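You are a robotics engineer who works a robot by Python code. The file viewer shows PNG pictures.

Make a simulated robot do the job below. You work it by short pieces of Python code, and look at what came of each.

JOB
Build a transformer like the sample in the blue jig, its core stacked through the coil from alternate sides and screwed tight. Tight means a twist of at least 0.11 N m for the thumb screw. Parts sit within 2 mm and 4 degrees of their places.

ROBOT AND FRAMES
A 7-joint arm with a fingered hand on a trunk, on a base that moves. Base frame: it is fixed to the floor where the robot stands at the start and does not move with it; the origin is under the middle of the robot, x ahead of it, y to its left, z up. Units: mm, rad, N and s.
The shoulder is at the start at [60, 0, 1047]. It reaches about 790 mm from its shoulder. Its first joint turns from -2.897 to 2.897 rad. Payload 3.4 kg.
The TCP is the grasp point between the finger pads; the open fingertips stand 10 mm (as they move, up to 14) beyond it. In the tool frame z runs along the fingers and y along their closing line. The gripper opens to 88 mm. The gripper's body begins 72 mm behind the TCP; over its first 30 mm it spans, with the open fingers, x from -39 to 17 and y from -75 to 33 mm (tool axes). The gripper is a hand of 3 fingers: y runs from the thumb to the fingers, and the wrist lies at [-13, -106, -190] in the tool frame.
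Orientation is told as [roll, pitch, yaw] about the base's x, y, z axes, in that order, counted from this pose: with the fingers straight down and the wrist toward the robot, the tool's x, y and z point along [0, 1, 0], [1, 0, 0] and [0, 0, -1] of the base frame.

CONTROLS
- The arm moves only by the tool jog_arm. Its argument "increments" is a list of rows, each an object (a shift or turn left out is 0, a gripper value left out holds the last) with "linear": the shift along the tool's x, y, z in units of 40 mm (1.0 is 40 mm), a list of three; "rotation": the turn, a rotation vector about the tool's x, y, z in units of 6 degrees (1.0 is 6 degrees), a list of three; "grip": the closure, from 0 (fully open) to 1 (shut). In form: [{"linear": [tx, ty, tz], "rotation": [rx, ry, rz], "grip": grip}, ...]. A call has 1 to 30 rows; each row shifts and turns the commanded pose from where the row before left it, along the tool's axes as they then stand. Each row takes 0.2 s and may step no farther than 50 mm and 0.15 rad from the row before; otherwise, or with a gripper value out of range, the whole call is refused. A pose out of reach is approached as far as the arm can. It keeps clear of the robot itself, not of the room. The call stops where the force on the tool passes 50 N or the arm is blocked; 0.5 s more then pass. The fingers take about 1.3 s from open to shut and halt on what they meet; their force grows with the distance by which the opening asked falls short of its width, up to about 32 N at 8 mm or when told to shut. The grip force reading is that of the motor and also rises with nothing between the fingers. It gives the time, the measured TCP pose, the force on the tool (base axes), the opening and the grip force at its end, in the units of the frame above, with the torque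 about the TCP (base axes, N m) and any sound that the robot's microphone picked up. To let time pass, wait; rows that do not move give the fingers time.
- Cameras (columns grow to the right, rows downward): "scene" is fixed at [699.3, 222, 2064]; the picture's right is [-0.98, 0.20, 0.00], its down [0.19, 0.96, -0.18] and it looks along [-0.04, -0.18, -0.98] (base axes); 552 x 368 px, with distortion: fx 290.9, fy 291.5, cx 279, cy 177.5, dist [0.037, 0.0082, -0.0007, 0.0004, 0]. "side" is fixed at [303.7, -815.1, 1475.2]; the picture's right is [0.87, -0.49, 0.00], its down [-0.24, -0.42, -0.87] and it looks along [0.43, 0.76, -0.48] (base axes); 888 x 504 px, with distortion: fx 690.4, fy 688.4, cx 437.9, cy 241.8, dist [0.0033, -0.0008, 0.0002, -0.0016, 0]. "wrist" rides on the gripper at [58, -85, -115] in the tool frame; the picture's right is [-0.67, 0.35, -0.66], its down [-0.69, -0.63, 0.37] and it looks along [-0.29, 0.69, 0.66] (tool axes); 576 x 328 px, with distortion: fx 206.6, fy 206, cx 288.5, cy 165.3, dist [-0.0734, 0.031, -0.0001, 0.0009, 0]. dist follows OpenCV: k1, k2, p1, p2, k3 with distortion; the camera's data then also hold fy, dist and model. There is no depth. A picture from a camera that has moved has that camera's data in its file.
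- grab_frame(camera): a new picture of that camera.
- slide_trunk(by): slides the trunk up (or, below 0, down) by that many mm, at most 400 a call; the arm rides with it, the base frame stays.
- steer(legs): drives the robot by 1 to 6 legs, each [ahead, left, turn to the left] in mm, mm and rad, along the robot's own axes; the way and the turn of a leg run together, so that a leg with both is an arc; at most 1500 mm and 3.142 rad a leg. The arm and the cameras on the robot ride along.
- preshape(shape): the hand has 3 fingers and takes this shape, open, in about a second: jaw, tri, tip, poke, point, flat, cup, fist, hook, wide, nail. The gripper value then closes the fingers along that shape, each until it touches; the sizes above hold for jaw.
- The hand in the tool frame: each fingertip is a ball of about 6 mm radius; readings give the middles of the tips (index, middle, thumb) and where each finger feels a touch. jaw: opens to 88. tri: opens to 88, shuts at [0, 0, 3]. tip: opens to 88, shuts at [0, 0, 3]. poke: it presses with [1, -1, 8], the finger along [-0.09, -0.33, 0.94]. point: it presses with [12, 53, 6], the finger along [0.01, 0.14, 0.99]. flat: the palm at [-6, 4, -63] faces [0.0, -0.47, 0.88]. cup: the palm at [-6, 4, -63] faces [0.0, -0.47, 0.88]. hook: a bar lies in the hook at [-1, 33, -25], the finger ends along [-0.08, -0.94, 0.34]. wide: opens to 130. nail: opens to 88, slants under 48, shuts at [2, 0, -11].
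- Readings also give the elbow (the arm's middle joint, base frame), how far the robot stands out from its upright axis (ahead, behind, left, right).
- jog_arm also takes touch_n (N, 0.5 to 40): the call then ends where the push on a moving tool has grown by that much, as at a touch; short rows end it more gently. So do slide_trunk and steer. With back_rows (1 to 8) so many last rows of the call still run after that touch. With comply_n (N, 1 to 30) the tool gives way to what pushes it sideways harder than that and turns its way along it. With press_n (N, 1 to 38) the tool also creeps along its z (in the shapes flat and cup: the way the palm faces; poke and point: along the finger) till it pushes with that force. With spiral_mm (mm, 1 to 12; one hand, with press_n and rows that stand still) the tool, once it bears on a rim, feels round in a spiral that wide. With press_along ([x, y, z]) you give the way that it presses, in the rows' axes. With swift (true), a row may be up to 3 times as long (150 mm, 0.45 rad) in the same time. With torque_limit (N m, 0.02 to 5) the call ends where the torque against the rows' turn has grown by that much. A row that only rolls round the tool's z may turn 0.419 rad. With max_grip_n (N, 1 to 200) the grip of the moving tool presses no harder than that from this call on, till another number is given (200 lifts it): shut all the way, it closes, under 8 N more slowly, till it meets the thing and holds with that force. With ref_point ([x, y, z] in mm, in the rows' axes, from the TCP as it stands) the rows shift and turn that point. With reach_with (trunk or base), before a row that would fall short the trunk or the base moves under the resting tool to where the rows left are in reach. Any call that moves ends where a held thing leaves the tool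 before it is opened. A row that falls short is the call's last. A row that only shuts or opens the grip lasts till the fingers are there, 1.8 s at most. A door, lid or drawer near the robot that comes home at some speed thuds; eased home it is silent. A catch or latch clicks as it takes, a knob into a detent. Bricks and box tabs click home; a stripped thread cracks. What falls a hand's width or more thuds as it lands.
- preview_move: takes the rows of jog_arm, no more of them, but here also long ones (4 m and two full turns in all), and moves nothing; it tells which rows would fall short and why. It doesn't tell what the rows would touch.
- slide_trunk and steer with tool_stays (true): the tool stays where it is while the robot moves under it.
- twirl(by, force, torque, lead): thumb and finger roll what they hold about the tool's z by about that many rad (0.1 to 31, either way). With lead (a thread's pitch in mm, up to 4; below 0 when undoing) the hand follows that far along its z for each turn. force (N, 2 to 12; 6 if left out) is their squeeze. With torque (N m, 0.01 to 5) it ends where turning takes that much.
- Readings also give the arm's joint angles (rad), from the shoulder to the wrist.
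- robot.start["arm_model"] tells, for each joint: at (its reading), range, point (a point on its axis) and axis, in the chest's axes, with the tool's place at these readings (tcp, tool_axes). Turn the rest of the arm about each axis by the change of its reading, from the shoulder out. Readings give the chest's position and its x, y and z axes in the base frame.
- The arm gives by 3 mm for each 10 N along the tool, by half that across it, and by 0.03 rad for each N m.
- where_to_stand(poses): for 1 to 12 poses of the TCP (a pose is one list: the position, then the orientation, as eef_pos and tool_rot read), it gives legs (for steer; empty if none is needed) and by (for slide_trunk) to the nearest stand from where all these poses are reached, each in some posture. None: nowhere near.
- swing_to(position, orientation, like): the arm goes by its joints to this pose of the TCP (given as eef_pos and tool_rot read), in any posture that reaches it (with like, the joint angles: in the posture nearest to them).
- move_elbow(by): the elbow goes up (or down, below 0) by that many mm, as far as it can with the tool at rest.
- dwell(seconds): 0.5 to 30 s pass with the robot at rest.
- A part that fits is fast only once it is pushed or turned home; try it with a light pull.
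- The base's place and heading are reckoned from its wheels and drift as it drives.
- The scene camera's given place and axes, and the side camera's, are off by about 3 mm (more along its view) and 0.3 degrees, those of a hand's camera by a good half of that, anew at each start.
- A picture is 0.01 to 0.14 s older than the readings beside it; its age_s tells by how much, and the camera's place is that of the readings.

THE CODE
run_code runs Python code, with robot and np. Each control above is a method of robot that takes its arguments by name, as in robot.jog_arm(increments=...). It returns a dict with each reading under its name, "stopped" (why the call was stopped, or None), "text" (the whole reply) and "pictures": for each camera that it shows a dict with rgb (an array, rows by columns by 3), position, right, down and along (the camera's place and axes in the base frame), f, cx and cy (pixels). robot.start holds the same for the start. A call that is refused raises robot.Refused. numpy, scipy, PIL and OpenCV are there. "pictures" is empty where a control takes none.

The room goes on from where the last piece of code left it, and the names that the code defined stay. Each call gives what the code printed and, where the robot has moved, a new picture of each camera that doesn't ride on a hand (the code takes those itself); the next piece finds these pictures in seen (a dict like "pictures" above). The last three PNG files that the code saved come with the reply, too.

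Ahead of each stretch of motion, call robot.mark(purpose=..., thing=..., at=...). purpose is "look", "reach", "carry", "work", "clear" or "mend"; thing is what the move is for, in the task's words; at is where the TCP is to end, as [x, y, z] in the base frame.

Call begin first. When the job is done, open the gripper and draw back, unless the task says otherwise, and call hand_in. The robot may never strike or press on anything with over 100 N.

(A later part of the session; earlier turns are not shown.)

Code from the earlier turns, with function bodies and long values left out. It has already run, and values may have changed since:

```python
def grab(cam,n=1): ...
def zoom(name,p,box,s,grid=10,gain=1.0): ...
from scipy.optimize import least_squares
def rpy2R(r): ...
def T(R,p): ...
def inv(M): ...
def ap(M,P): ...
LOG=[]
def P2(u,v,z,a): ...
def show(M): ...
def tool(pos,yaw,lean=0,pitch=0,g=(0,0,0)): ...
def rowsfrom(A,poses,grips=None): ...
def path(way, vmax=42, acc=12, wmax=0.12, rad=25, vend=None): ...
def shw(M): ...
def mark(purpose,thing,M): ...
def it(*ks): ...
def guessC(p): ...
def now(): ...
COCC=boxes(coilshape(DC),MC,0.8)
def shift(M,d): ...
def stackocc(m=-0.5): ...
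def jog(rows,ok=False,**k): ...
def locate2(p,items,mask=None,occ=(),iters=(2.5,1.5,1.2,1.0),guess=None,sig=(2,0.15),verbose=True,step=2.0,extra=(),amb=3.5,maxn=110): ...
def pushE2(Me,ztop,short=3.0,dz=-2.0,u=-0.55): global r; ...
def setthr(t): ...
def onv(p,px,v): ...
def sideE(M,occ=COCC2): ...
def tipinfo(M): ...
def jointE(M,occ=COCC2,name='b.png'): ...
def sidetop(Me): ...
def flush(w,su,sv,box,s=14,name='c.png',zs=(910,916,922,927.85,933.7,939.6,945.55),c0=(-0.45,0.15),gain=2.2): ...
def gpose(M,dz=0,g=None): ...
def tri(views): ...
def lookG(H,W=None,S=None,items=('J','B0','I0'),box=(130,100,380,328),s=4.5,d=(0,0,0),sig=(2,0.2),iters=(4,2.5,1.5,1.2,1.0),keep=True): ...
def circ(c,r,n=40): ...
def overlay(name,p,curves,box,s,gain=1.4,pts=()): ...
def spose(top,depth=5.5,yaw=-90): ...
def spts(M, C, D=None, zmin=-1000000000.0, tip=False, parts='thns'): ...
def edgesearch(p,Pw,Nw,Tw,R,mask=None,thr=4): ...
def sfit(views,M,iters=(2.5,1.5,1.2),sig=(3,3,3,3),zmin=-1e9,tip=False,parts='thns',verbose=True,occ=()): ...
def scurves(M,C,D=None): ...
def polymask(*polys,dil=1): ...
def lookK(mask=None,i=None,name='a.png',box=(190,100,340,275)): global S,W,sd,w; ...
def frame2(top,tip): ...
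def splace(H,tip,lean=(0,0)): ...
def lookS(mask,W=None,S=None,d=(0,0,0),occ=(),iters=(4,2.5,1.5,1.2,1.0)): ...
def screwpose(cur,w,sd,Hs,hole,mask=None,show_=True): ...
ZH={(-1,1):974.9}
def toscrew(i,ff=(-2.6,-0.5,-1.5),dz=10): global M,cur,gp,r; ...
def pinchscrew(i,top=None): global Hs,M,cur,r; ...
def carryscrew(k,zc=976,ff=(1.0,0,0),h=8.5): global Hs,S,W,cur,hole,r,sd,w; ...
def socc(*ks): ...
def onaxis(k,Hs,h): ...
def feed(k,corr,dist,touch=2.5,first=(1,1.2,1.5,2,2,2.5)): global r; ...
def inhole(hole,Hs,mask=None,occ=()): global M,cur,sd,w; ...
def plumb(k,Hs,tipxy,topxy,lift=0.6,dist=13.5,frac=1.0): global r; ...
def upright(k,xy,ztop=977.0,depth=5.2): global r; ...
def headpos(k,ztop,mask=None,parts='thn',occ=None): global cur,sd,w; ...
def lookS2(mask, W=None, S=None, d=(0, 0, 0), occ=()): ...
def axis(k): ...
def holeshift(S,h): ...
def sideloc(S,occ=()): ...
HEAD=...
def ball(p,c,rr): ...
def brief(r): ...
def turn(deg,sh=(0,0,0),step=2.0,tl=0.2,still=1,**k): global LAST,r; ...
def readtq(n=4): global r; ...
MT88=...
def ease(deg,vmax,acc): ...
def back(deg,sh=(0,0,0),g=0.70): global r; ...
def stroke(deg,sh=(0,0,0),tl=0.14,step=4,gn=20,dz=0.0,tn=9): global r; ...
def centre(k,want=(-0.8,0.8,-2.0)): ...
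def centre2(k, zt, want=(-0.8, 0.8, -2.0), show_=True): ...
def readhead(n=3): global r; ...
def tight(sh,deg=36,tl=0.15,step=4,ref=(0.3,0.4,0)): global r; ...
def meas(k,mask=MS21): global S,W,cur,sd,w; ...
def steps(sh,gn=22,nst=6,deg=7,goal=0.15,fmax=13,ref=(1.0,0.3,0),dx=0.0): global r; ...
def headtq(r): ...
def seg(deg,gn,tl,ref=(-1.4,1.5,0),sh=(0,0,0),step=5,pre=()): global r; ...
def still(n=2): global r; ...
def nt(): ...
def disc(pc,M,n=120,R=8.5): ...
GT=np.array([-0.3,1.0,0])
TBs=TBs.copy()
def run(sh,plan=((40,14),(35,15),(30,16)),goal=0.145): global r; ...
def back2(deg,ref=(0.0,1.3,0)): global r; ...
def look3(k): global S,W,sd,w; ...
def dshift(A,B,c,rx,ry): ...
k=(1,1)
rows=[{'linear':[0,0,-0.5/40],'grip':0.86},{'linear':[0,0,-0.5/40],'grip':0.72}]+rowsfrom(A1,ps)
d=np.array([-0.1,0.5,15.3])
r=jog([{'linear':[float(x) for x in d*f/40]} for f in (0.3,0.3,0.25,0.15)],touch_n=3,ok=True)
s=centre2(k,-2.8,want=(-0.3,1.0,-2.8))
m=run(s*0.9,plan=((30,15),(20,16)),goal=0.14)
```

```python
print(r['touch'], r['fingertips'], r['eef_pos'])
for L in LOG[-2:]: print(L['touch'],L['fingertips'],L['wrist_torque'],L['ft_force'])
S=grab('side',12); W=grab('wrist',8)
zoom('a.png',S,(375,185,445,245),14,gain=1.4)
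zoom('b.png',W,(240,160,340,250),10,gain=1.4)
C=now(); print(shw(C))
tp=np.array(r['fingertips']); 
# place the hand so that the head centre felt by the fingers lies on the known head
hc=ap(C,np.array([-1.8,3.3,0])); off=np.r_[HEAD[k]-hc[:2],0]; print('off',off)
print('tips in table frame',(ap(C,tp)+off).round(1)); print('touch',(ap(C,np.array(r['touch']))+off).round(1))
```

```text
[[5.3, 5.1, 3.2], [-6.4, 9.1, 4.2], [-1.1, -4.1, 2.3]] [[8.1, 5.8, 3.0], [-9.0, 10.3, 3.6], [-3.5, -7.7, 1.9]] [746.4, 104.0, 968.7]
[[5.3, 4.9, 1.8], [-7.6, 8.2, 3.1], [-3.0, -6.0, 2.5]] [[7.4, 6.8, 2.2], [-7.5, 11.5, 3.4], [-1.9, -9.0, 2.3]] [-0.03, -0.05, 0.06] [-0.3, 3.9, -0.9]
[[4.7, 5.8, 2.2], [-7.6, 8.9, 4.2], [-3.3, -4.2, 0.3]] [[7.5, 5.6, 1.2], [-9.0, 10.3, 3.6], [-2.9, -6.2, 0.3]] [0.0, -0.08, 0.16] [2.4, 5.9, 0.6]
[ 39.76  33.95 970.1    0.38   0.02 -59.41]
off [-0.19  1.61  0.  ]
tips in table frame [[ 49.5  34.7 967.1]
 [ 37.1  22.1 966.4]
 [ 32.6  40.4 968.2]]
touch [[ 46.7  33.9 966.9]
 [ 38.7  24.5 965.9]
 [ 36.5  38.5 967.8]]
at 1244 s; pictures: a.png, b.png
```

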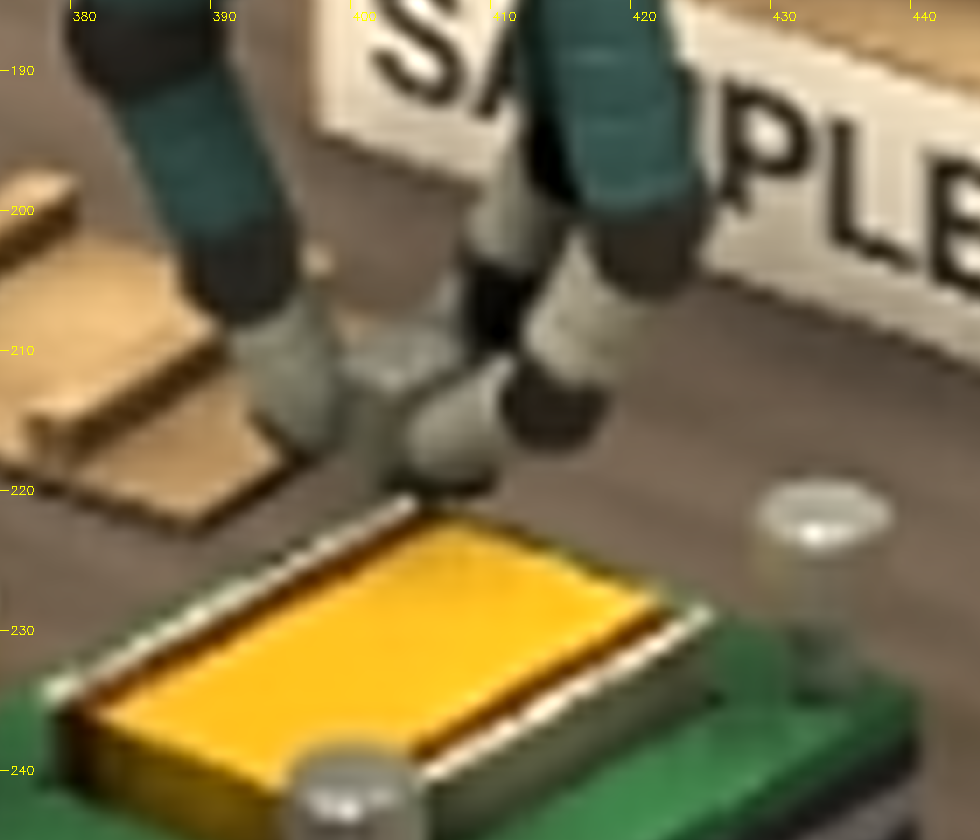

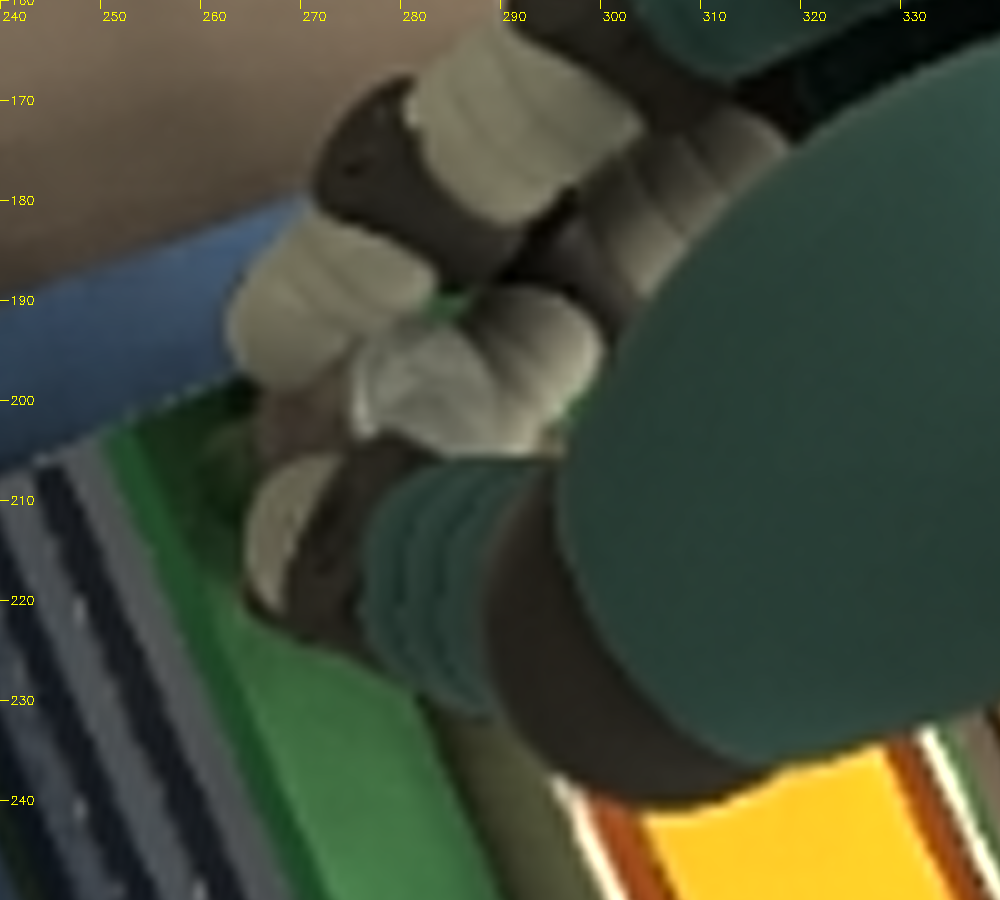

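```python
import io,contextlib
rowsL=[]
for L in LOG:
    t=L.get('touch') or []
    if len([x for x in t if x is not None])!=3: continue
    with contextlib.redirect_stdout(io.StringIO()): m_=headtq(L)
    tp=np.array(L['fingertips']); tc=np.array(t)
    Rt=rpy2R(np.array(L['tool_rot'])); F=Rt.T@np.array(L['ft_force'])
    c_=least_squares(lambda c: np.linalg.norm(tp[:,:2]-c,axis=1)-10.5,tp[:,:2].mean(0)).x
    ang=np.degrees(np.arctan2(tp[:,1]-c_[1],tp[:,0]-c_[0]))
    p=ap(inv(TBs),np.array(L['eef_pos']))
    print('t%7.1f k(%+d,%+d) yaw%5.0f gf%5.1f M %.3f  ang'%(L['time_s'],np.sign(p[0]),np.sign(p[1]),np.degrees(L['tool_rot'][2])-21.7,L['finger_force'],m_),ang.round(0),'mean lag %.0f'%(ang.sum()/3-(48+127-84)/3),'c',c_.round(1),'F',F.round(1),'tz',tc[:,2],'S' if L['stopped'] else '')
```

```text
.3  8.8] F [1.3 0.8 2.4] tz [2.6 3.9 2.9] 
t  424.6 k(+1,-1) yaw -181 gf 14.6 M -0.024  ang [ 76. 107. -88.] mean lag 1 c [-1.   8.8] F [ 0.7 -0.8  1.5] tz [3.1 4.1 3.3] 
t  477.2 k(+1,+1) yaw    6 gf 14.1 M -0.012  ang [ 77. 105. -89.] mean lag 1 c [-1.   8.1] F [ 0.1  0.7 -0.8] tz [3.5 2.7 3.4] 
t  478.9 k(+1,+1) yaw    6 gf 13.6 M 0.008  ang [ 77. 105. -89.] mean lag 1 c [-1.   8.1] F [0.7 0.1 2.2] tz [2.6 3.2 3.4] 
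t  482.1 k(-1,+1) yaw   -0 gf 14.3 M -0.008  ang [ 77. 105. -89.] mean lag 1 c [-1.   8.1] F [-0.2  0.3  2.8] tz [3.  3.7 2.6] 
t  483.3 k(-1,+1) yaw   -0 gf 14.3 M 0.012  ang [ 77. 105. -89.] mean lag 1 c [-1.   8.1] F [ 0.2 -0.5  1.7] tz [2.2 2.7 3.1] 
t  485.4 k(-1,+1) yaw    0 gf 14.0 M -0.005  ang [ 78. 107. -87.] mean lag 2 c [-0.3  9. ] F [ 0.6 -0.2  2.8] tz [2.4 3.8 3.3] S
t  510.8 k(-1,-1) yaw -132 gf 12.8 M -0.048  ang [ 79. 104. -89.] mean lag 1 c [-1.3 10.7] F [-0.2 -0.5  0.3] tz [0.5 4.5 0.3] 
t  512.0 k(-1,-1) yaw -132 gf 11.6 M -0.001  ang [ 80. 103. -88.] mean lag 1 c [-1.4 12.1] F [ 0.1 -0.5  1.7] tz [ 0.8  3.8 -0.1] 
t  516.8 k(+1,-1) yaw  -90 gf 11.8 M -0.011  ang [ 79. 103. -88.] mean lag 1 c [-1.6 12.4] F [ 0.4 -0.5  1.8] tz [1.3 3.5 0.8] 
t  518.2 k(+1,-1) yaw  -90 gf 12.0 M -0.014  ang [ 80. 103. -89.] mean lag 1 c [-1.4 11.4] F [ 0.3 -0.1  2. ] tz [1.7 3.9 1.3] 
t  518.9 k(+1,-1) yaw  -90 gf 11.9 M -0.019  ang [ 80. 103. -89.] mean lag 1 c [-1.4 11.4] F [ 0.7 -0.1  2. ] tz [1.5 3.9 1. ] 
t  521.3 k(+1,-1) yaw  -90 gf 12.1 M -0.024  ang [ 81. 104. -88.] mean lag 2 c [-0.9 11.6] F [ 0.4 -1.1  2.1] tz [0.5 3.9 1.7] 
t  522.9 k(+1,-1) yaw  -90 gf 12.0 M 0.019  ang [ 80. 104. -88.] mean lag 2 c [-1.  11.6] F [-0.1 -0.4  0.8] tz [1.1 4.  0.9] 
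t  523.6 k(+1,-1) yaw  -90 gf 11.8 M 0.036  ang [ 80. 104. -88.] mean lag 2 c [-1.  11.6] F [ 0.9  0.  -0.3] tz [1.2 3.6 1.1] 
t  907.5 k(-1,+1) yaw  -45 gf 20.3 M 0.013  ang [ 38. 133. -76.] mean lag 2 c [-0.6  1.8] F [ 0.3 -1.9  0.6] tz [3.  3.3 3.5] 
t  911.3 k(-1,+1) yaw -105 gf 19.8 M 0.001  ang [ 40. 118. -76.] mean lag -3 c [-1.7  1.4] F [ 1.6 -1.7  0.2] tz [3.2 4.4 2. ] 
t  921.4 k(-1,+1) yaw -125 gf 20.2 M 0.029  ang [ 19. 128. -75.] mean lag -6 c [-2.3  1.7] F [ 5.2 -2.9 -0.1] tz [3.1 3.  1.5] 
t  932.0 k(-1,+1) yaw  -95 gf 19.7 M 0.011  ang [ 39. 123. -82.] mean lag -4 c [-1.5  1.7] F [ 2.  -1.8  0.4] tz [2.2 5.1 0.9] S
t  934.2 k(-1,+1) yaw -125 gf 19.5 M 0.042  ang [ 37. 111. -81.] mean lag -8 c [-1.7  1.9] F [ 3.1  0.8 -0.1] tz [2.1 5.2 1.4] 
t  945.4 k(-1,+1) yaw -120 gf 25.8 M 0.050  ang [ 18. 138. -72.] mean lag -2 c [1.2 2.9] F [-0.9 -2.1  0.6] tz [3.3 4.2 1.5] 
t  956.3 k(-1,+1) yaw  -90 gf 26.5 M 0.013  ang [ 77. 160. -82.] mean lag 21 c [2.6 1.8] F [-10.5  -0.9  -0.1] tz [3.7 4.9 1.2] S
t  966.3 k(-1,+1) yaw  -76 gf 14.8 M 0.078  ang [ 32. 123. -75.] mean lag -4 c [-1.6  1.8] F [ 2.  -1.5  0.1] tz [1.6 2.8 1. ] S
t  969.7 k(-1,+1) yaw -106 gf 23.7 M 0.055  ang [ 57. 173. -96.] mean lag 15 c [3.8 4.3] F [-12.4  -0.4  -1.1] tz [5.  5.6 2. ] S
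t  981.8 k(-1,+1) yaw -111 gf 18.2 M 0.107  ang [ -21.  131. -114.] mean lag -32 c [-1.9  3.6] F [ 6.1 -5.4  0.4] tz [5.8 3.7 1. ] 
t  983.7 k(-1,+1) yaw -128 gf 21.7 M 0.119  ang [-28. 135. -95.] mean lag -26 c [-3.2  4.9] F [ 4.7 -8.4 -0.3] tz [5.7 4.3 0.7] 
t  985.9 k(-1,+1) yaw -141 gf 28.4 M 0.180  ang [-30. 142. -84.] mean lag -21 c [-2.2  5.8] F [ 5.1 -6.8 -0.5] tz [4.2 4.1 1.1] 
t 1002.8 k(+1,+1) yaw -135 gf 12.8 M -0.021  ang [ 38. 119. -80.] mean lag -5 c [-1.6  1.3] F [ 1.6  1.5 -0.1] tz [3.1 2.9 2.5] 
t 1013.2 k(+1,+1) yaw  -94 gf 12.8 M 0.085  ang [ 37. 129. -85.] mean lag -3 c [-1.3 -0.9] F [ 0.7  2.3 -0.1] tz [3.2 5.  2.6] S
t 1021.5 k(+1,+1) yaw -122 gf 17.0 M 0.020  ang [ 37. 123. -88.] mean lag -6 c [-2.3  0.6] F [ 4.2 -2.6  0.2] tz [3.2 3.1 1.4] 
t 1033.2 k(+1,+1) yaw -127 gf 11.9 M 0.019  ang [ 35. 120. -85.] mean lag -7 c [-0.8  0.7] F [ 1.9 -0.7 -0.8] tz [2.8 4.1 2.1] 
t 1043.2 k(+1,+1) yaw  -92 gf 19.2 M -0.008  ang [ 32. 127. -79.] mean lag -4 c [-1.   2.3] F [-0.1 -2.1 -0. ] tz [2.  6.1 1.4] 
t 1046.0 k(+1,+1) yaw -137 gf 19.2 M 0.070  ang [ 27. 124. -78.] mean lag -6 c [-3.1  1.8] F [ 3.7 -3.9 -0.5] tz [1.1 2.8 0.9] 
t 1056.1 k(+1,+1) yaw  -82 gf 18.9 M 0.045  ang [  13.  129. -106.] mean lag -18 c [-1.2  2. ] F [-0.3 -3.1  0.1] tz [3.  2.9 2.1] 
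t 1058.3 k(+1,+1) yaw -111 gf 21.3 M 0.022  ang [  -2.  121. -122.] mean lag -31 c [-2.7  2.7] F [ 2.3 -4.2  0.1] tz [ 3.4  4.4 -0.4] 
t 1068.8 k(+1,+1) yaw  -68 gf 24.1 M 0.015  ang [-35.  74. -73.] mean lag -42 c [-6.5  2.6] F [13.6 -1.2  0.3] tz [1.1 3.5 1. ] S
t 1126.9 k(+1,+1) yaw  -64 gf 14.0 M 0.020  ang [  4. 105. -88.] mean lag -23 c [-3.5  0.6] F [5.4 1.3 0. ] tz [2.6 3.4 1.4] 
t 1128.5 k(+1,+1) yaw  -90 gf 19.0 M 0.079  ang [ -3. 103. -43.] mean lag -11 c [-4.4  0.1] F [10.9  0.2  0.1] tz [6.3 3.2 0.2] 
t 1130.3 k(+1,+1) yaw -110 gf 18.3 M 0.058  ang [-10. 102. -44.] mean lag -14 c [-5.7  0.7] F [19.8  2.4 -0. ] tz [5.9 4.  0.9] 
t 1145.3 k(+1,+1) yaw  -70 gf 14.5 M 0.143  ang [ 34. 122. -99.] mean lag -11 c [-1.2  1. ] F [ 4.3 -2.5 -0. ] tz [3.5 2.1 2. ] 
t 1147.0 k(+1,+1) yaw  -90 gf 16.2 M 0.118  ang [ 31. 125. -92.] mean lag -9 c [-1.1  1.8] F [ 1.3 -1.3 -0.3] tz [2.5 2.4 2. ] S
t 1155.2 k(+1,-1) yaw  -94 gf 15.3 M 0.065  ang [ 10. 134. -98.] mean lag -15 c [-1.2  2.2] F [ 6.2 -1.3 -1.6] tz [3.  4.6 1.1] 
t 1156.8 k(+1,-1) yaw -119 gf 15.9 M 0.156  ang [ -2. 138. -90.] mean lag -15 c [-1.8  2.4] F [ 1.7 -1.5 -0. ] tz [6.7 2.3 1.5] 
t 1167.3 k(-1,-1) yaw  -82 gf 13.7 M 0.015  ang [ 33. 129. -81.] mean lag -3 c [-0.6  1.8] F [ 3.4 -0.6 -0.4] tz [3.3 2.5 2.6] 
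t 1169.5 k(-1,-1) yaw -127 gf 14.8 M 0.080  ang [ 26. 127. -96.] mean lag -11 c [-0.9  2.1] F [ 4.7 -1.7  0.5] tz [3.2 3.1 3.1] 
t 1171.5 k(-1,-1) yaw -164 gf 16.3 M 0.020  ang [ 44. 121. -76.] mean lag -1 c [-0.6  1.2] F [ 5.7  0.3 -0.1] tz [3.1 2.6 1.6] 
t 1181.0 k(-1,-1) yaw  -86 gf 13.9 M -0.032  ang [ 37. 135. -84.] mean lag -1 c [-0.4  2. ] F [ 1.4 -3.1 -0.1] tz [3.2 3.9 2.5] 
t 1182.9 k(-1,-1) yaw -121 gf 15.8 M 0.040  ang [ 38. 129. -93.] mean lag -6 c [-0.3  1.9] F [ 4.2 -3.1  0.3] tz [2.8 3.9 4.7] 
t 1185.0 k(-1,-1) yaw -150 gf 15.1 M -0.029  ang [ 54. 140. -75.] mean lag 9 c [0.6 1.3] F [-2.2 -1.7 -0.1] tz [2.8 3.1 3.2] 
t 1192.8 k(-1,-1) yaw  -85 gf 14.5 M 0.023  ang [ 31. 129. -82.] mean lag -5 c [-0.7  1.8] F [3.  0.2 0.3] tz [3.3 3.8 2.2] 
t 1194.8 k(-1,-1) yaw -120 gf 15.4 M 0.057  ang [ 30. 122. -83.] mean lag -7 c [-1.9  1.5] F [ 2.8 -0.7  0.5] tz [3.8 3.6 3.9] 
t 1196.8 k(-1,-1) yaw -150 gf 16.5 M 0.048  ang [ 26. 144. -98.] mean lag -6 c [-0.9  2.1] F [ 0.2 -2.8  0.3] tz [2.9 2.8 2.3] 
t 1204.4 k(-1,-1) yaw  -80 gf 14.6 M -0.005  ang [ 39. 132. -83.] mean lag -1 c [-0.4  1.9] F [ 2.5 -1.5  0.9] tz [2.4 3.6 2.2] 
t 1206.2 k(-1,-1) yaw -107 gf 11.3 M 0.011  ang [ 46. 135. -91.] mean lag -0 c [0.5 0.9] F [-0.5 -1.   0.8] tz [3.2 4.3 2.2] 
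t 1207.6 k(-1,-1) yaw -133 gf 15.2 M 0.037  ang [ 35. 128. -86.] mean lag -5 c [-1.9  0.8] F [ 2.8 -1.9 -0.2] tz [3.8 2.7 2.2] 
t 1208.9 k(-1,-1) yaw -151 gf 11.5 M 0.007  ang [ 45. 136. -89.] mean lag 0 c [0.6 1. ] F [ 1.7 -0.7 -0.6] tz [3.4 4.3 3.7] 
t 1216.5 k(-1,-1) yaw  -79 gf 14.8 M 0.074  ang [ 33. 122. -90.] mean lag -9 c [-1.1  1.8] F [ 4.5 -0.8 -0.2] tz [3.4 4.4 2.5] 
t 1218.4 k(-1,-1) yaw -114 gf 15.7 M 0.105  ang [ 32. 141. -90.] mean lag -3 c [-1.5  1.7] F [ 2.4 -2.4 -0.1] tz [3.7 3.5 1.8] 
t 1220.2 k(-1,-1) yaw -142 gf 15.7 M 0.101  ang [  37.  144. -113.] mean lag -8 c [0.5 1.5] F [-0.2 -3.9 -0.4] tz [3.1 3.4 5.1] S
t 1227.7 k(-1,-1) yaw  -73 gf 14.8 M 0.122  ang [ 35. 131. -95.] mean lag -7 c [-1.4  2.7] F [2.4 0.1 0.5] tz [3.6 3.3 2.1] 
t 1229.4 k(-1,-1) yaw  -94 gf 15.9 M 0.133  ang [ 23. 137. -94.] mean lag -8 c [-1.6  2.8] F [ 3.3 -2.1  0.2] tz [1.  3.3 2.1] S
t 1242.0 k(+1,+1) yaw  -40 gf 14.9 M 0.056  ang [ 27. 119. -89.] mean lag -11 c [-2.2  2. ] F [ 3.6 -1.5  0.9] tz [1.8 3.1 2.5] 
t 1243.1 k(+1,+1) yaw  -60 gf 16.0 M 0.144  ang [ 12. 136. -95.] mean lag -13 c [-2.1  3.5] F [ 6.1 -1.7 -0.6] tz [2.2 4.2 0.3]
at 1244 s; pictures: none, as the robot has not moved
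```

```python
base=np.array([np.array(L['touch'][1])-np.array(L['fingertips'][1]) for L in LOG if L['time_s']>1140 and L['time_s']<1242.5 and len([x for x in (L.get('touch') or []) if x is not None])==3])
print('baseline middle touch-tip',base.mean(0).round(2),base.std(0).round(2))
acc=[];ms=[]
for i in range(4):
    r=robot.jog_arm(increments=[{}]); ms.append(headtq(r)); print(r['touch'])
    if nt()==3: acc.append(np.array(r['touch'])-np.array(r['fingertips']))
print(np.mean(acc,0).round(2), np.mean(ms))
```

```text
baseline middle touch-tip [ 2.2  -2.23 -0.06] [0.91 0.76 0.58]
t 1244.0 yaw -38 gf 15.5 M tcp 0.15 M head 0.143 head [-2.5  2.8] F [ 4.6 -2.2  0.2] n 3 tips [[8.1, 5.8, 3.0], [-8.1, 11.4, 4.3], [-2.4, -8.5, 1.9]] None None
[[4.5, 4.4, 3.4], [-6.2, 9.1, 3.8], [-1.2, -4.4, 1.6]]
t 1244.3 yaw -38 gf 16.9 M tcp 0.11 M head 0.1 head [-0.2  2.8] F [ 3.6 -0.9 -0.7] n 3 tips [[7.7, 7.1, 3.5], [-6.1, 11.1, 3.9], [-1.0, -8.1, 1.7]] None None
[[6.0, 6.0, 2.7], [-4.3, 8.4, 3.6], [-1.3, -4.0, 1.6]]
t 1244.7 yaw -38 gf 16.5 M tcp 0.17 M head 0.159 head [-1.3  2.9] F [ 4.8 -2.   0. ] n 3 tips [[7.7, 7.1, 3.5], [-6.7, 10.8, 2.7], [-1.0, -8.1, 1.7]] None None
[[5.1, 5.7, 3.0], [-5.3, 8.4, 3.0], [-1.1, -3.9, 2.1]]
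t 1245.3 yaw -38 gf 16.2 M tcp 0.01 M head -0.002 head [0.6 2.4] F [ 6.2  5.1 -0.3] n 2 tips [[7.2, 8.3, 2.9], [-8.7, 8.0, 2.5], [9.7, 1.2, -0.5]] None None
[None, [-5.8, 5.1, 3.3], [6.9, -0.3, 2.7]]
[[-2.63 -1.3  -0.3 ]
 [ 1.7  -2.47 -0.17]
 [ 0.27  4.13  0.  ]] 0.09985149893457555
at 1245 s; pictures: scene, side
```

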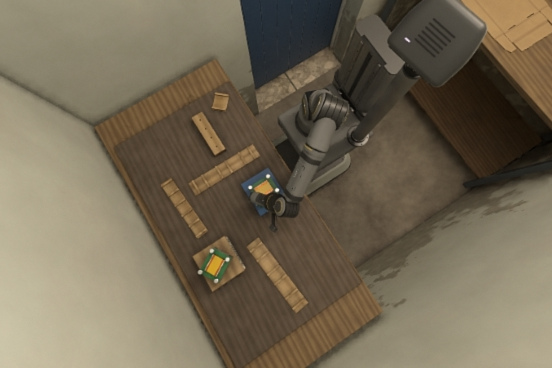

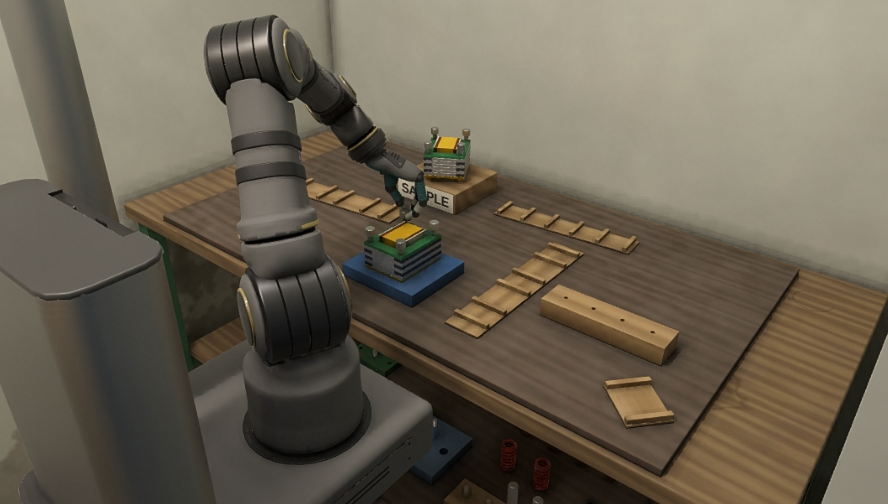

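```python
for L in LOG:
    if 975<L['time_s']<1000 or 1150<L['time_s']<1162:
        with contextlib.redirect_stdout(io.StringIO()): m_=headtq(L)
        C=inv(TBs)@T(rpy2R(np.array(L['tool_rot'])),np.array(L['eef_pos']))
        tp=np.array(L['fingertips'])
        print(L['time_s'],'M %.3f'%m_,'gf',L['finger_force'],shw(C)); print('  tips',tp.tolist(),'\n  touch',L['touch'],'\n  tips table',ap(C,tp).round(1).tolist())
W=grab('wrist',4); zoom('b.png',W,(230,150,340,250),9,gain=1.4); print(shw(now()))
```

```text
975.6 M -0.010 gf 0.0 [-37.73  34.42 973.61  -0.23  -0.69 -36.21]
Traceback (most recent call last):
  File "code422", line 6, in <module>
    print(L['time_s'],'M %.3f'%m_,'gf',L['finger_force'],shw(C)); print('  tips',tp.tolist(),'\n  touch',L['touch'],'\n  tips table',ap(C,tp).round(1).tolist())
                                                                                                         ~^^^^^^^^^
KeyError: 'touch'
at 1245 s; pictures: none, as the robot has not moved
```

```python
for L in LOG:
    if 977<L['time_s']<1000 or 1150<L['time_s']<1162:
        with contextlib.redirect_stdout(io.StringIO()): m_=headtq(L)
        C=inv(TBs)@T(rpy2R(np.array(L['tool_rot'])),np.array(L['eef_pos']))
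        tp=np.array(L['fingertips']); Rt=rpy2R(np.array(L['tool_rot']))
        print(L['time_s'],'M %.3f'%m_,'Mtcp',L['wrist_torque'],'F',(Rt.T@np.array(L['ft_force'])).round(1),'gf',L['finger_force'],shw(C)); print('  tips',tp.tolist(),'\n  touch',L.get('touch'),'\n  tips table',ap(C,tp).round(1).tolist())
W=grab('wrist',4); zoom('b.png',W,(230,150,340,250),9,gain=1.4); print(shw(now()))
```

```text
981.8 M 0.107 Mtcp [-0.02, -0.05, 0.12] F [ 6.1 -5.4  0.4] gf 18.2 [ -34.18   33.87  971.91    0.4    -0.29 -111.39]
  tips [[8.2, -0.3, 0.7], [-9.1, 11.8, 4.3], [-6.3, -6.1, 1.9]] 
  touch [[5.1, 1.6, 5.8], [-6.9, 10.1, 3.7], [-4.5, -3.1, 1.0]] 
  tips table [[-26.4, 31.2, 971.3], [-46.9, 26.2, 967.6], [-37.8, 41.8, 969.9]]
983.7 M 0.119 Mtcp [-0.04, -0.1, 0.12] F [ 4.7 -8.4 -0.3] gf 21.7 [ -33.01   32.76  971.31    0.92   -0.4  -127.43]
  tips [[6.0, 0.0, 0.9], [-10.5, 12.3, 4.1], [-4.1, -5.5, 1.4]] 
  touch [[3.5, 2.8, 5.7], [-7.6, 10.5, 4.3], [-3.6, -1.6, 0.7]] 
  tips table [[-28.2, 29.1, 970.5], [-48.8, 29.3, 967.1], [-32.9, 39.6, 969.8]]
985.9 M 0.180 Mtcp [-0.06, -0.01, 0.19] F [ 5.1 -6.8 -0.5] gf 28.4 [ -33.08   32.04  972.01    0.57   -0.06 -141.12]
  tips [[6.3, 0.8, 0.9], [-10.0, 11.9, 4.0], [-1.1, -4.5, 0.8]] 
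  touch [[4.5, 3.9, 4.2], [-7.6, 10.3, 4.1], [-1.7, -1.8, 1.1]] 
  tips table [[-29.7, 26.6, 971.2], [-48.6, 32.3, 967.9], [-30.3, 35.7, 971.2]]
989.5 M -0.000 Mtcp [0.01, 0.0, 0.0] F [-0.   0.4  1.4] gf 0.0 [ -32.11   31.76  972.01    0.57   -0.06 -141.35]
  tips [[7.1, 21.2, 2.6], [-6.7, 20.4, 2.8], [0.1, -21.0, 3.5]] 
  touch None 
  tips table [[-44.2, 13.0, 969.5], [-52.2, 24.2, 969.2], [-15.6, 44.8, 968.5]]
994.2 M 0.020 Mtcp [0.02, -0.01, 0.02] F [ 0.5 -0.4 -0.4] gf 0.1 [ 39.14  31.08 990.21  -0.46  -0.29 -15.13]
  tips [[6.9, 20.1, 3.1], [-8.1, 20.2, 3.7], [0.1, -21.0, 3.5]] 
  touch None 
  tips table [[60.4, 32.5, 987.2], [56.5, 18.0, 986.7], [18.9, 36.6, 986.6]]
995.8 M 0.010 Mtcp [0.0, 0.04, 0.01] F [-0.2 -0.5 -0.7] gf 0.2 [ 38.87  33.12 973.01  -0.23  -0.29 -15.3 ]
  tips [[6.8, 19.5, 3.1], [-8.0, 18.4, 3.8], [-0.4, -19.9, 2.9]] 
  touch None 
  tips table [[59.5, 34.5, 970.0], [54.5, 20.5, 969.3], [19.6, 38.0, 970.0]]
1150.5 M 0.000 Mtcp [-0.01, 0.02, 0.0] F [ 0.1 -0.8 -0.2] gf 0.2 [ 41.19 -31.9  986.61   0.17  -0.11 -62.34]
  tips [[7.6, 18.5, 3.0], [-7.2, 18.8, 2.8], [0.9, -18.7, 1.6]] 
  touch None 
  tips table [[56.5, -44.8, 983.7], [43.6, -51.9, 983.8], [33.3, -14.9, 985.0]]
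1151.8 M -0.020 Mtcp [-0.02, -0.02, -0.02] F [-0.2  0.5  0.3] gf 0.0 [ 40.02 -31.33 971.61   0.17  -0.11 -62.34]
  tips [[6.7, 17.6, 4.1], [-6.9, 18.7, 3.5], [0.6, -18.8, 3.0]] 
  touch None 
  tips table [[54.1, -43.8, 967.6], [42.6, -51.1, 968.1], [31.8, -14.4, 968.6]]
1155.2 M 0.065 Mtcp [-0.02, -0.08, 0.08] F [ 6.2 -1.3 -1.6] gf 15.3 [ 42.96 -31.52 970.61   0.11  -0.11 -94.14]
  tips [[9.1, 4.0, 3.2], [-8.5, 9.7, 3.9], [-2.7, -8.1, 0.0]] 
  touch [[5.7, 3.0, 3.0], [-5.7, 8.1, 4.6], [-1.9, -4.3, 1.1]] 
  tips table [[51.8, -36.2, 967.4], [33.8, -40.6, 966.7], [40.8, -23.2, 970.6]]
1156.8 M 0.156 Mtcp [-0.02, -0.03, 0.16] F [ 1.7 -1.5 -0. ] gf 15.9 [  42.86  -31.49  969.81   -0.11   -0.06 -118.83]
  tips [[8.3, 2.1, 3.1], [-9.3, 9.1, 3.6], [-1.9, -7.8, 1.5]] 
  touch [[5.9, 4.2, 6.7], [-6.0, 7.3, 2.3], [-0.5, -3.9, 1.5]] 
  tips table [[49.1, -37.3, 966.7], [30.3, -35.0, 966.2], [45.0, -23.7, 968.3]]
1159.2 M 0.020 Mtcp [0.01, 0.01, 0.02] F [ 0.  -0.5  0.5] gf 0.0 [  42.    -32.86  972.11   -0.23   -0.06 -119.12]
  tips [[8.0, 19.2, 2.7], [-7.9, 17.6, 2.9], [0.1, -18.1, 1.8]] 
  touch None 
  tips table [[39.6, -53.5, 969.4], [26.5, -44.4, 969.3], [50.9, -17.1, 970.3]]
[ 41.33  30.61 971.78   0.25  -0.08 -59.78]
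at 1245 s; pictures: b.png
```

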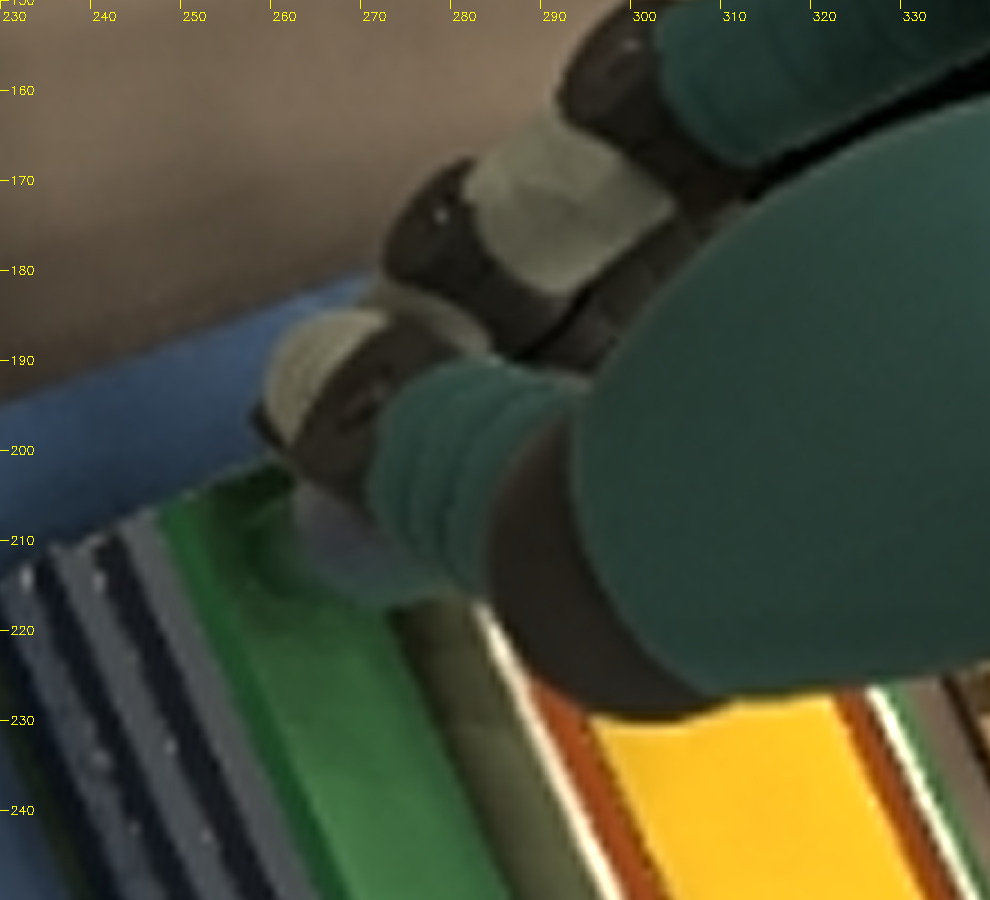

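```python
A=now(); A1=shift(A,[0,0,1.0])
Fin=tool((-45,80,1085),-50)
way=[A1,shift(A1,[0,0,45]),Fin]
ps=path(way,vmax=32,acc=8,wmax=0.1,rad=14)
gr=[None if p[2,3]<990 else float(max(0.0,0.7*(1-(p[2,3]-990)/70))) for p in ps]
rows=[{'linear':[0,0,-0.5/40],'grip':0.84},{'linear':[0,0,-0.5/40],'grip':0.68},{}]+rowsfrom(A1,ps,gr)
print(np.array([p[:3,3] for p in ps]).round(1),gr)
pv=robot.preview_move(increments=rows); print(pv['text'][:300])
assert pv['text'].startswith('every row')
mark('clear','thumb screw',Fin)
r=jog(rows); print(r.get('sound'))
W=grab('wrist',10); S=grab('side',12)
zoom('a.png',S,(330,115,510,310),5.5,gain=1.3)
zoom('b.png',W,(0,0,576,328),2,gain=1.3)
```

```text
[[  41.3   30.6  978.1]
 [  41.3   30.6  991.1]
 [  40.3   31.2 1011.1]
 [  25.3   39.8 1030.2]
 [   3.4   52.3 1047.3]
 [ -17.    64.  1063.2]
 [ -31.8   72.5 1074.7]
 [ -41.2   77.8 1082. ]
 [ -45.    80.  1085. ]] [None, 0.6888413356505692, 0.48909020741400805, 0.2976827454129102, 0.12653188747137614, 0.0, 0.0, 0.0, 0.0]
every row is in reach
fingertips at the last pose, as now bent (base frame): [[659.0, 119.0, 1081.0], [651.0, 105.0, 1081.0], [654.0, 125.0, 1085.0]]
t 1250.1 pos [648.8, 116.4, 1083.0] rot [-0.003, 0.0, -0.498] F [0.8, -0.1, -0.3] M [0.01, 0.02, 0.03] w 80.7 gf 0.0 stop None
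   joints allow a turn about the tool's z of [1.047, -3.84]
None
at 1252 s; pictures: scene, side, a.png, b.png
```

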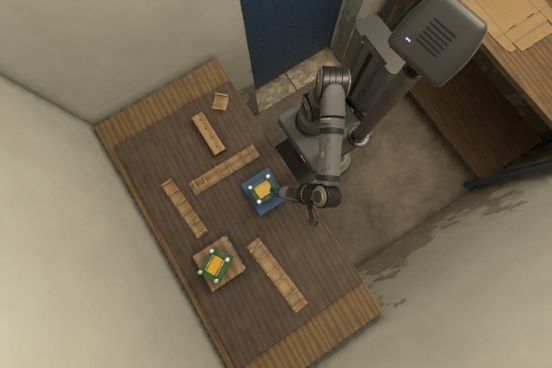

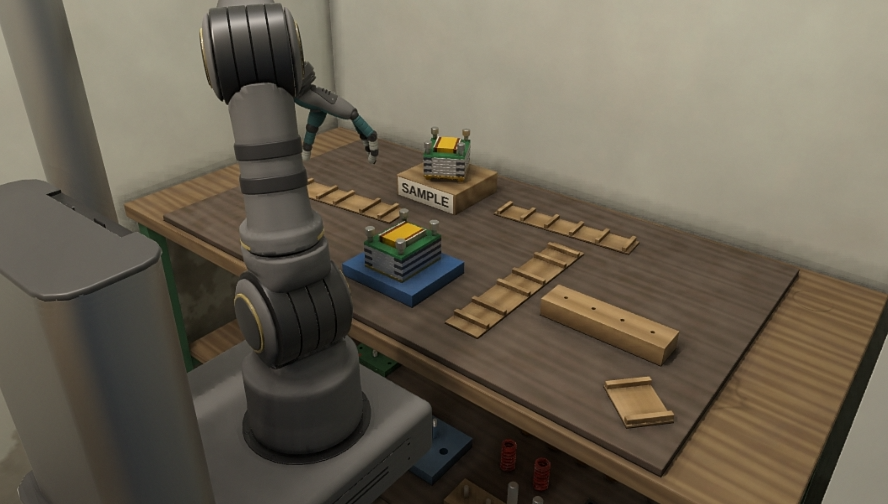

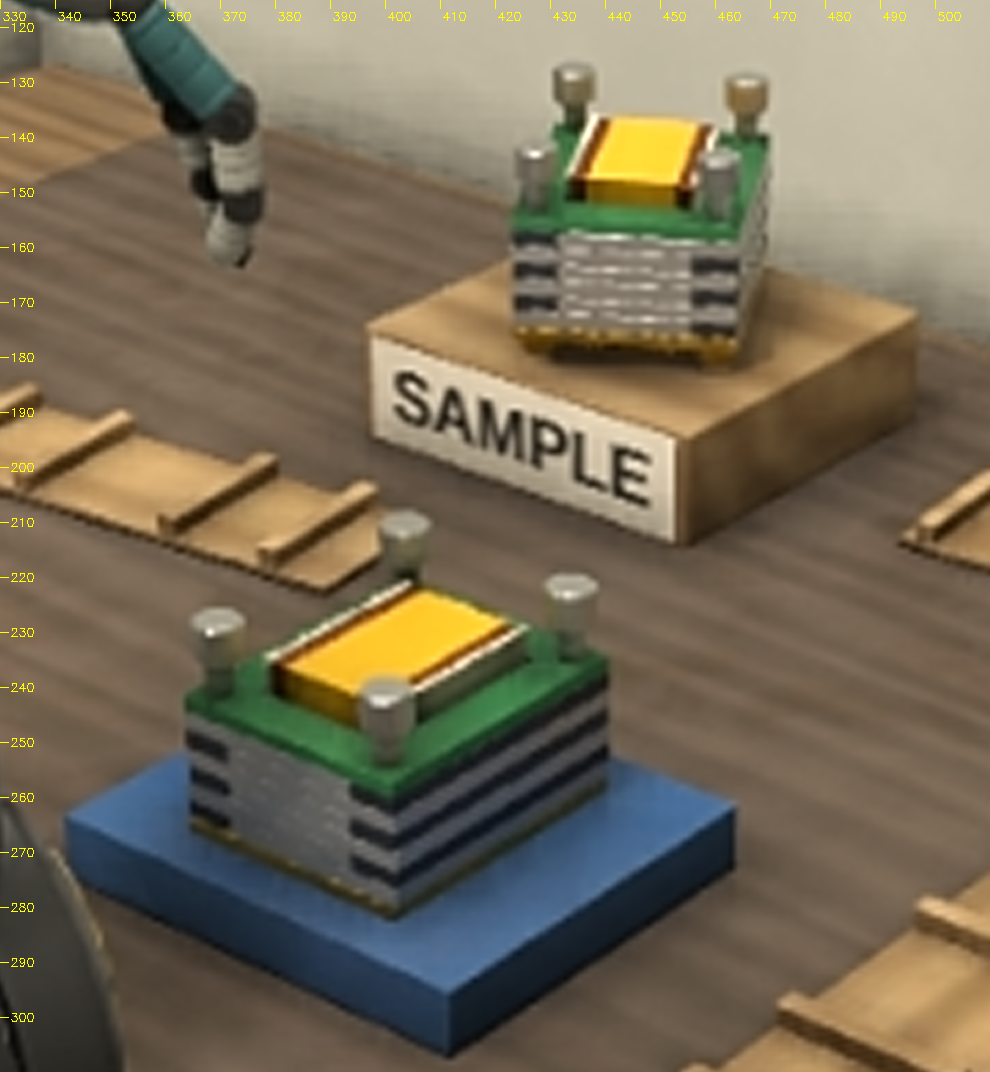

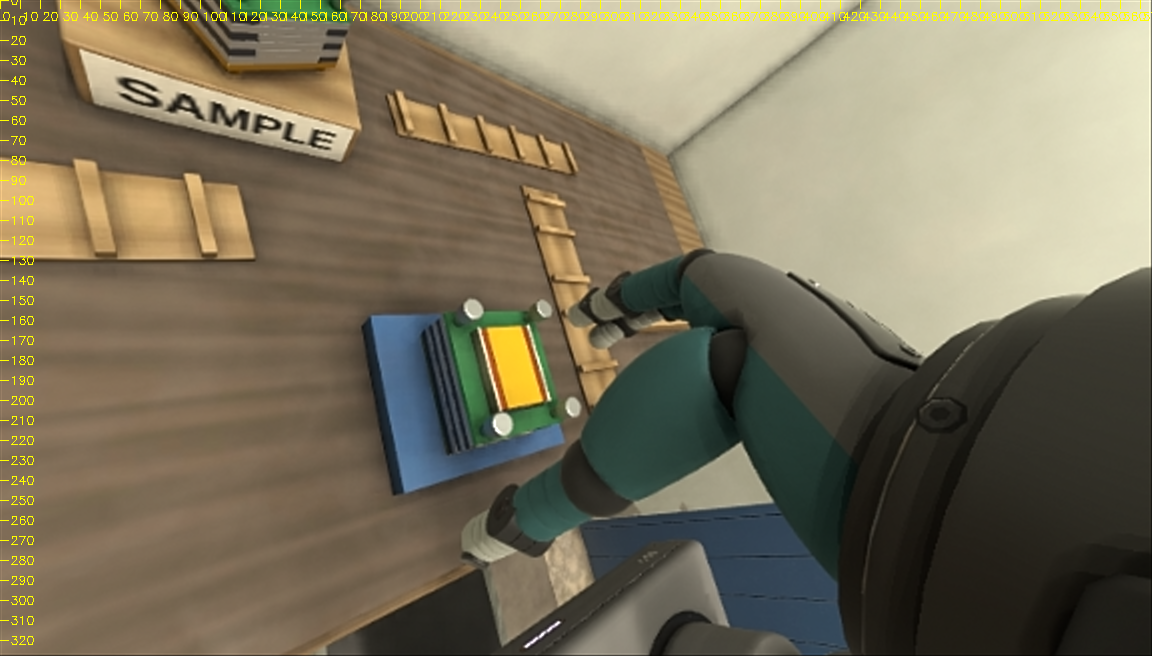

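```python
sd=sideloc(S)
try:
    w,Es=locate2(W,it('J','G'),MT88,occ=COCC+stackocc()+socc(*ZH),guess=guessC(W),sig=(1,0.2),iters=(4,2.5,1.5,1.2,1.0))
    cams=[(w,MT88,1),(sd,None,0.8)]
except Exception as e:
    print('wrist',e); cams=[(sd,None,0.8)]
cv=[];cw=[]
for kk in HEAD:
    M,E2=sfit(cams,P2(*HEAD[kk],ZH[kk],0),parts='th',iters=(2.5,1.5,1.2),sig=(1,1,1.5,0.5),zmin=952,occ=COCC)
    print(kk,show(M)); cv+=scurves(M,sd['position'])
overlay('a.png',sd,cv,(350,200,455,290),10)
zoom('b.png',W,(195,135,305,245),9,gain=1.3)
Sc=grab('scene',8); zoom('c.png',Sc,(150,80,320,320),4,gain=1.2)
```

```text
locate2 [(153, 0.07), (116, 0.24)] bias [-0.04  0.  ] dpos [-0.09 -0.03  0.07] drot [ 0.03 -0.08 -0.  ]
 sfit {'h': (14, -0.2), 't': (19, -0.03)} sfit {'h': (9, -0.21), 't': (19, -0.54)} sd [0.14 0.18 0.25 0.49 0.49]
(1, -1) [ 39.53 -31.88 974.51  -0.05  -0.01  -0.  ]
 sfit {'h': (6, 0.18), 't': (5, 0.53)} sfit {'h': (12, 0.1), 't': (18, 0.03)} sd [0.43 0.39 0.37 0.49 0.51]
(-1, -1) [-41.56 -32.62 973.9   -0.     0.12   0.  ]
 sfit {'h': (10, -0.32), 't': (19, -0.23)} sfit {'h': (8, -0.36), 't': (17, -0.41)} sd [0.11 0.19 0.27 0.51 0.49]
(-1, 1) [-40.6   31.83 974.52  -0.1    0.06  -0.  ]
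 sfit {'h': (10, -0.47), 't': (19, -0.23)} sfit {'h': (9, 0.35), 't': (13, -0.44)} sd [0.17 0.21 0.32 0.49 0.49]
(1, 1) [ 39.37  32.1  975.06   0.     0.04   0.  ]
at 1255 s; pictures: a.png, b.png, c.png
```

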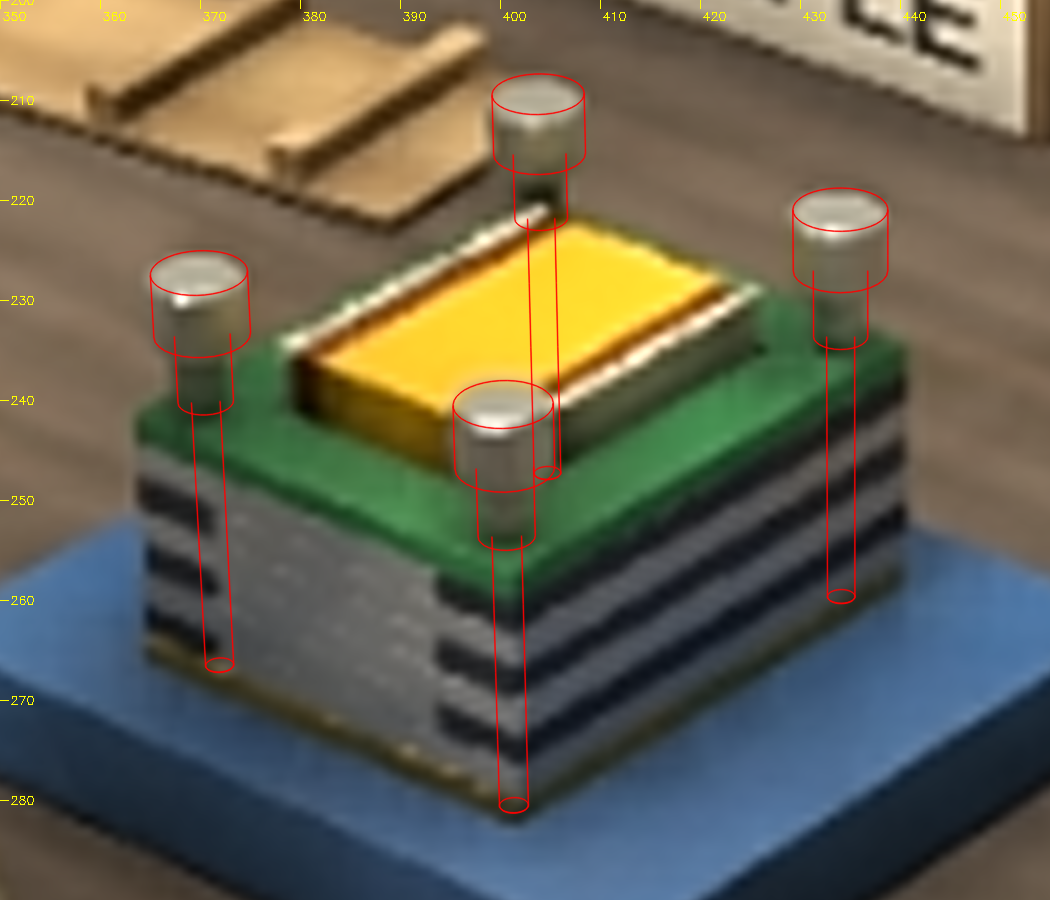

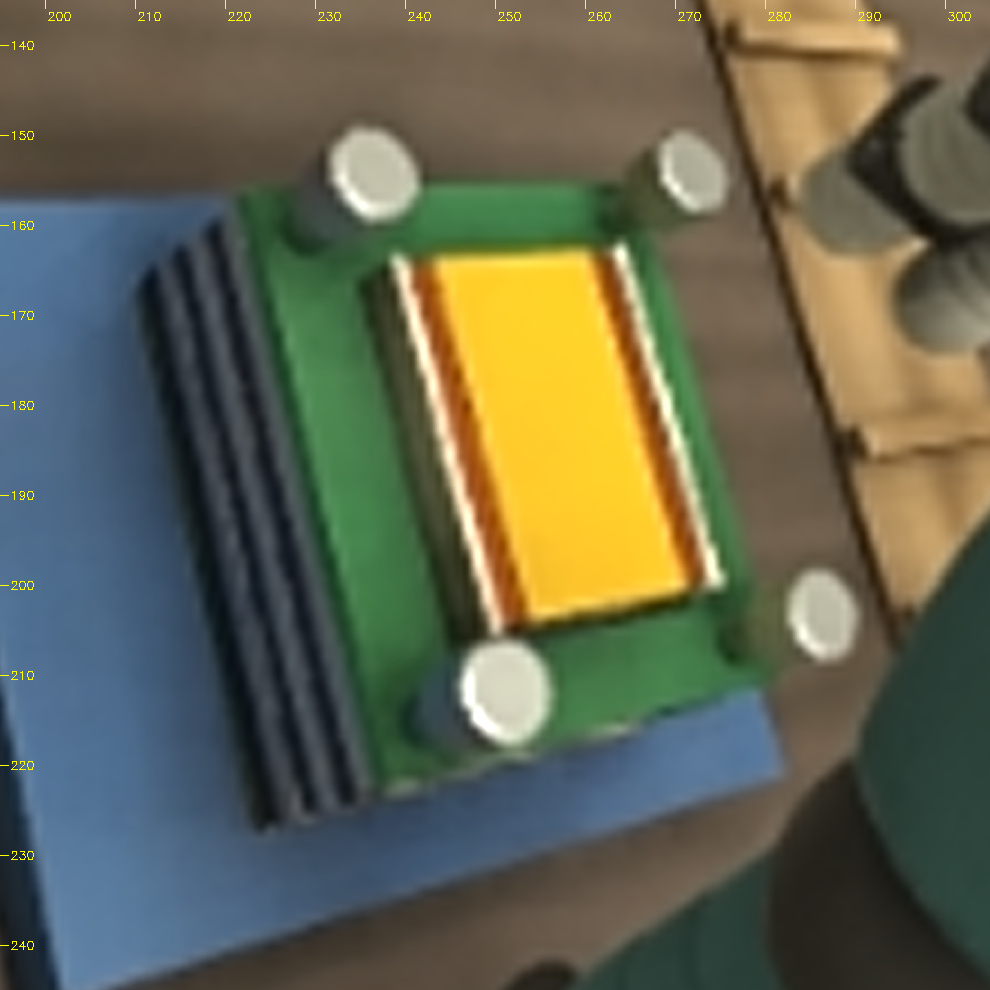

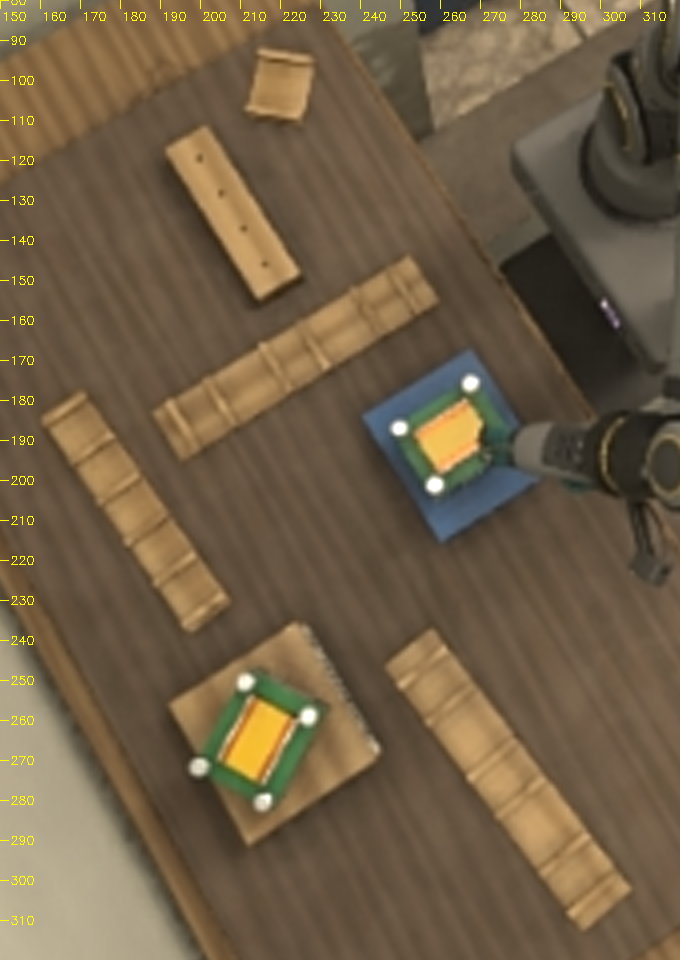

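Request:
hand_in()

```text
Handed in.
```

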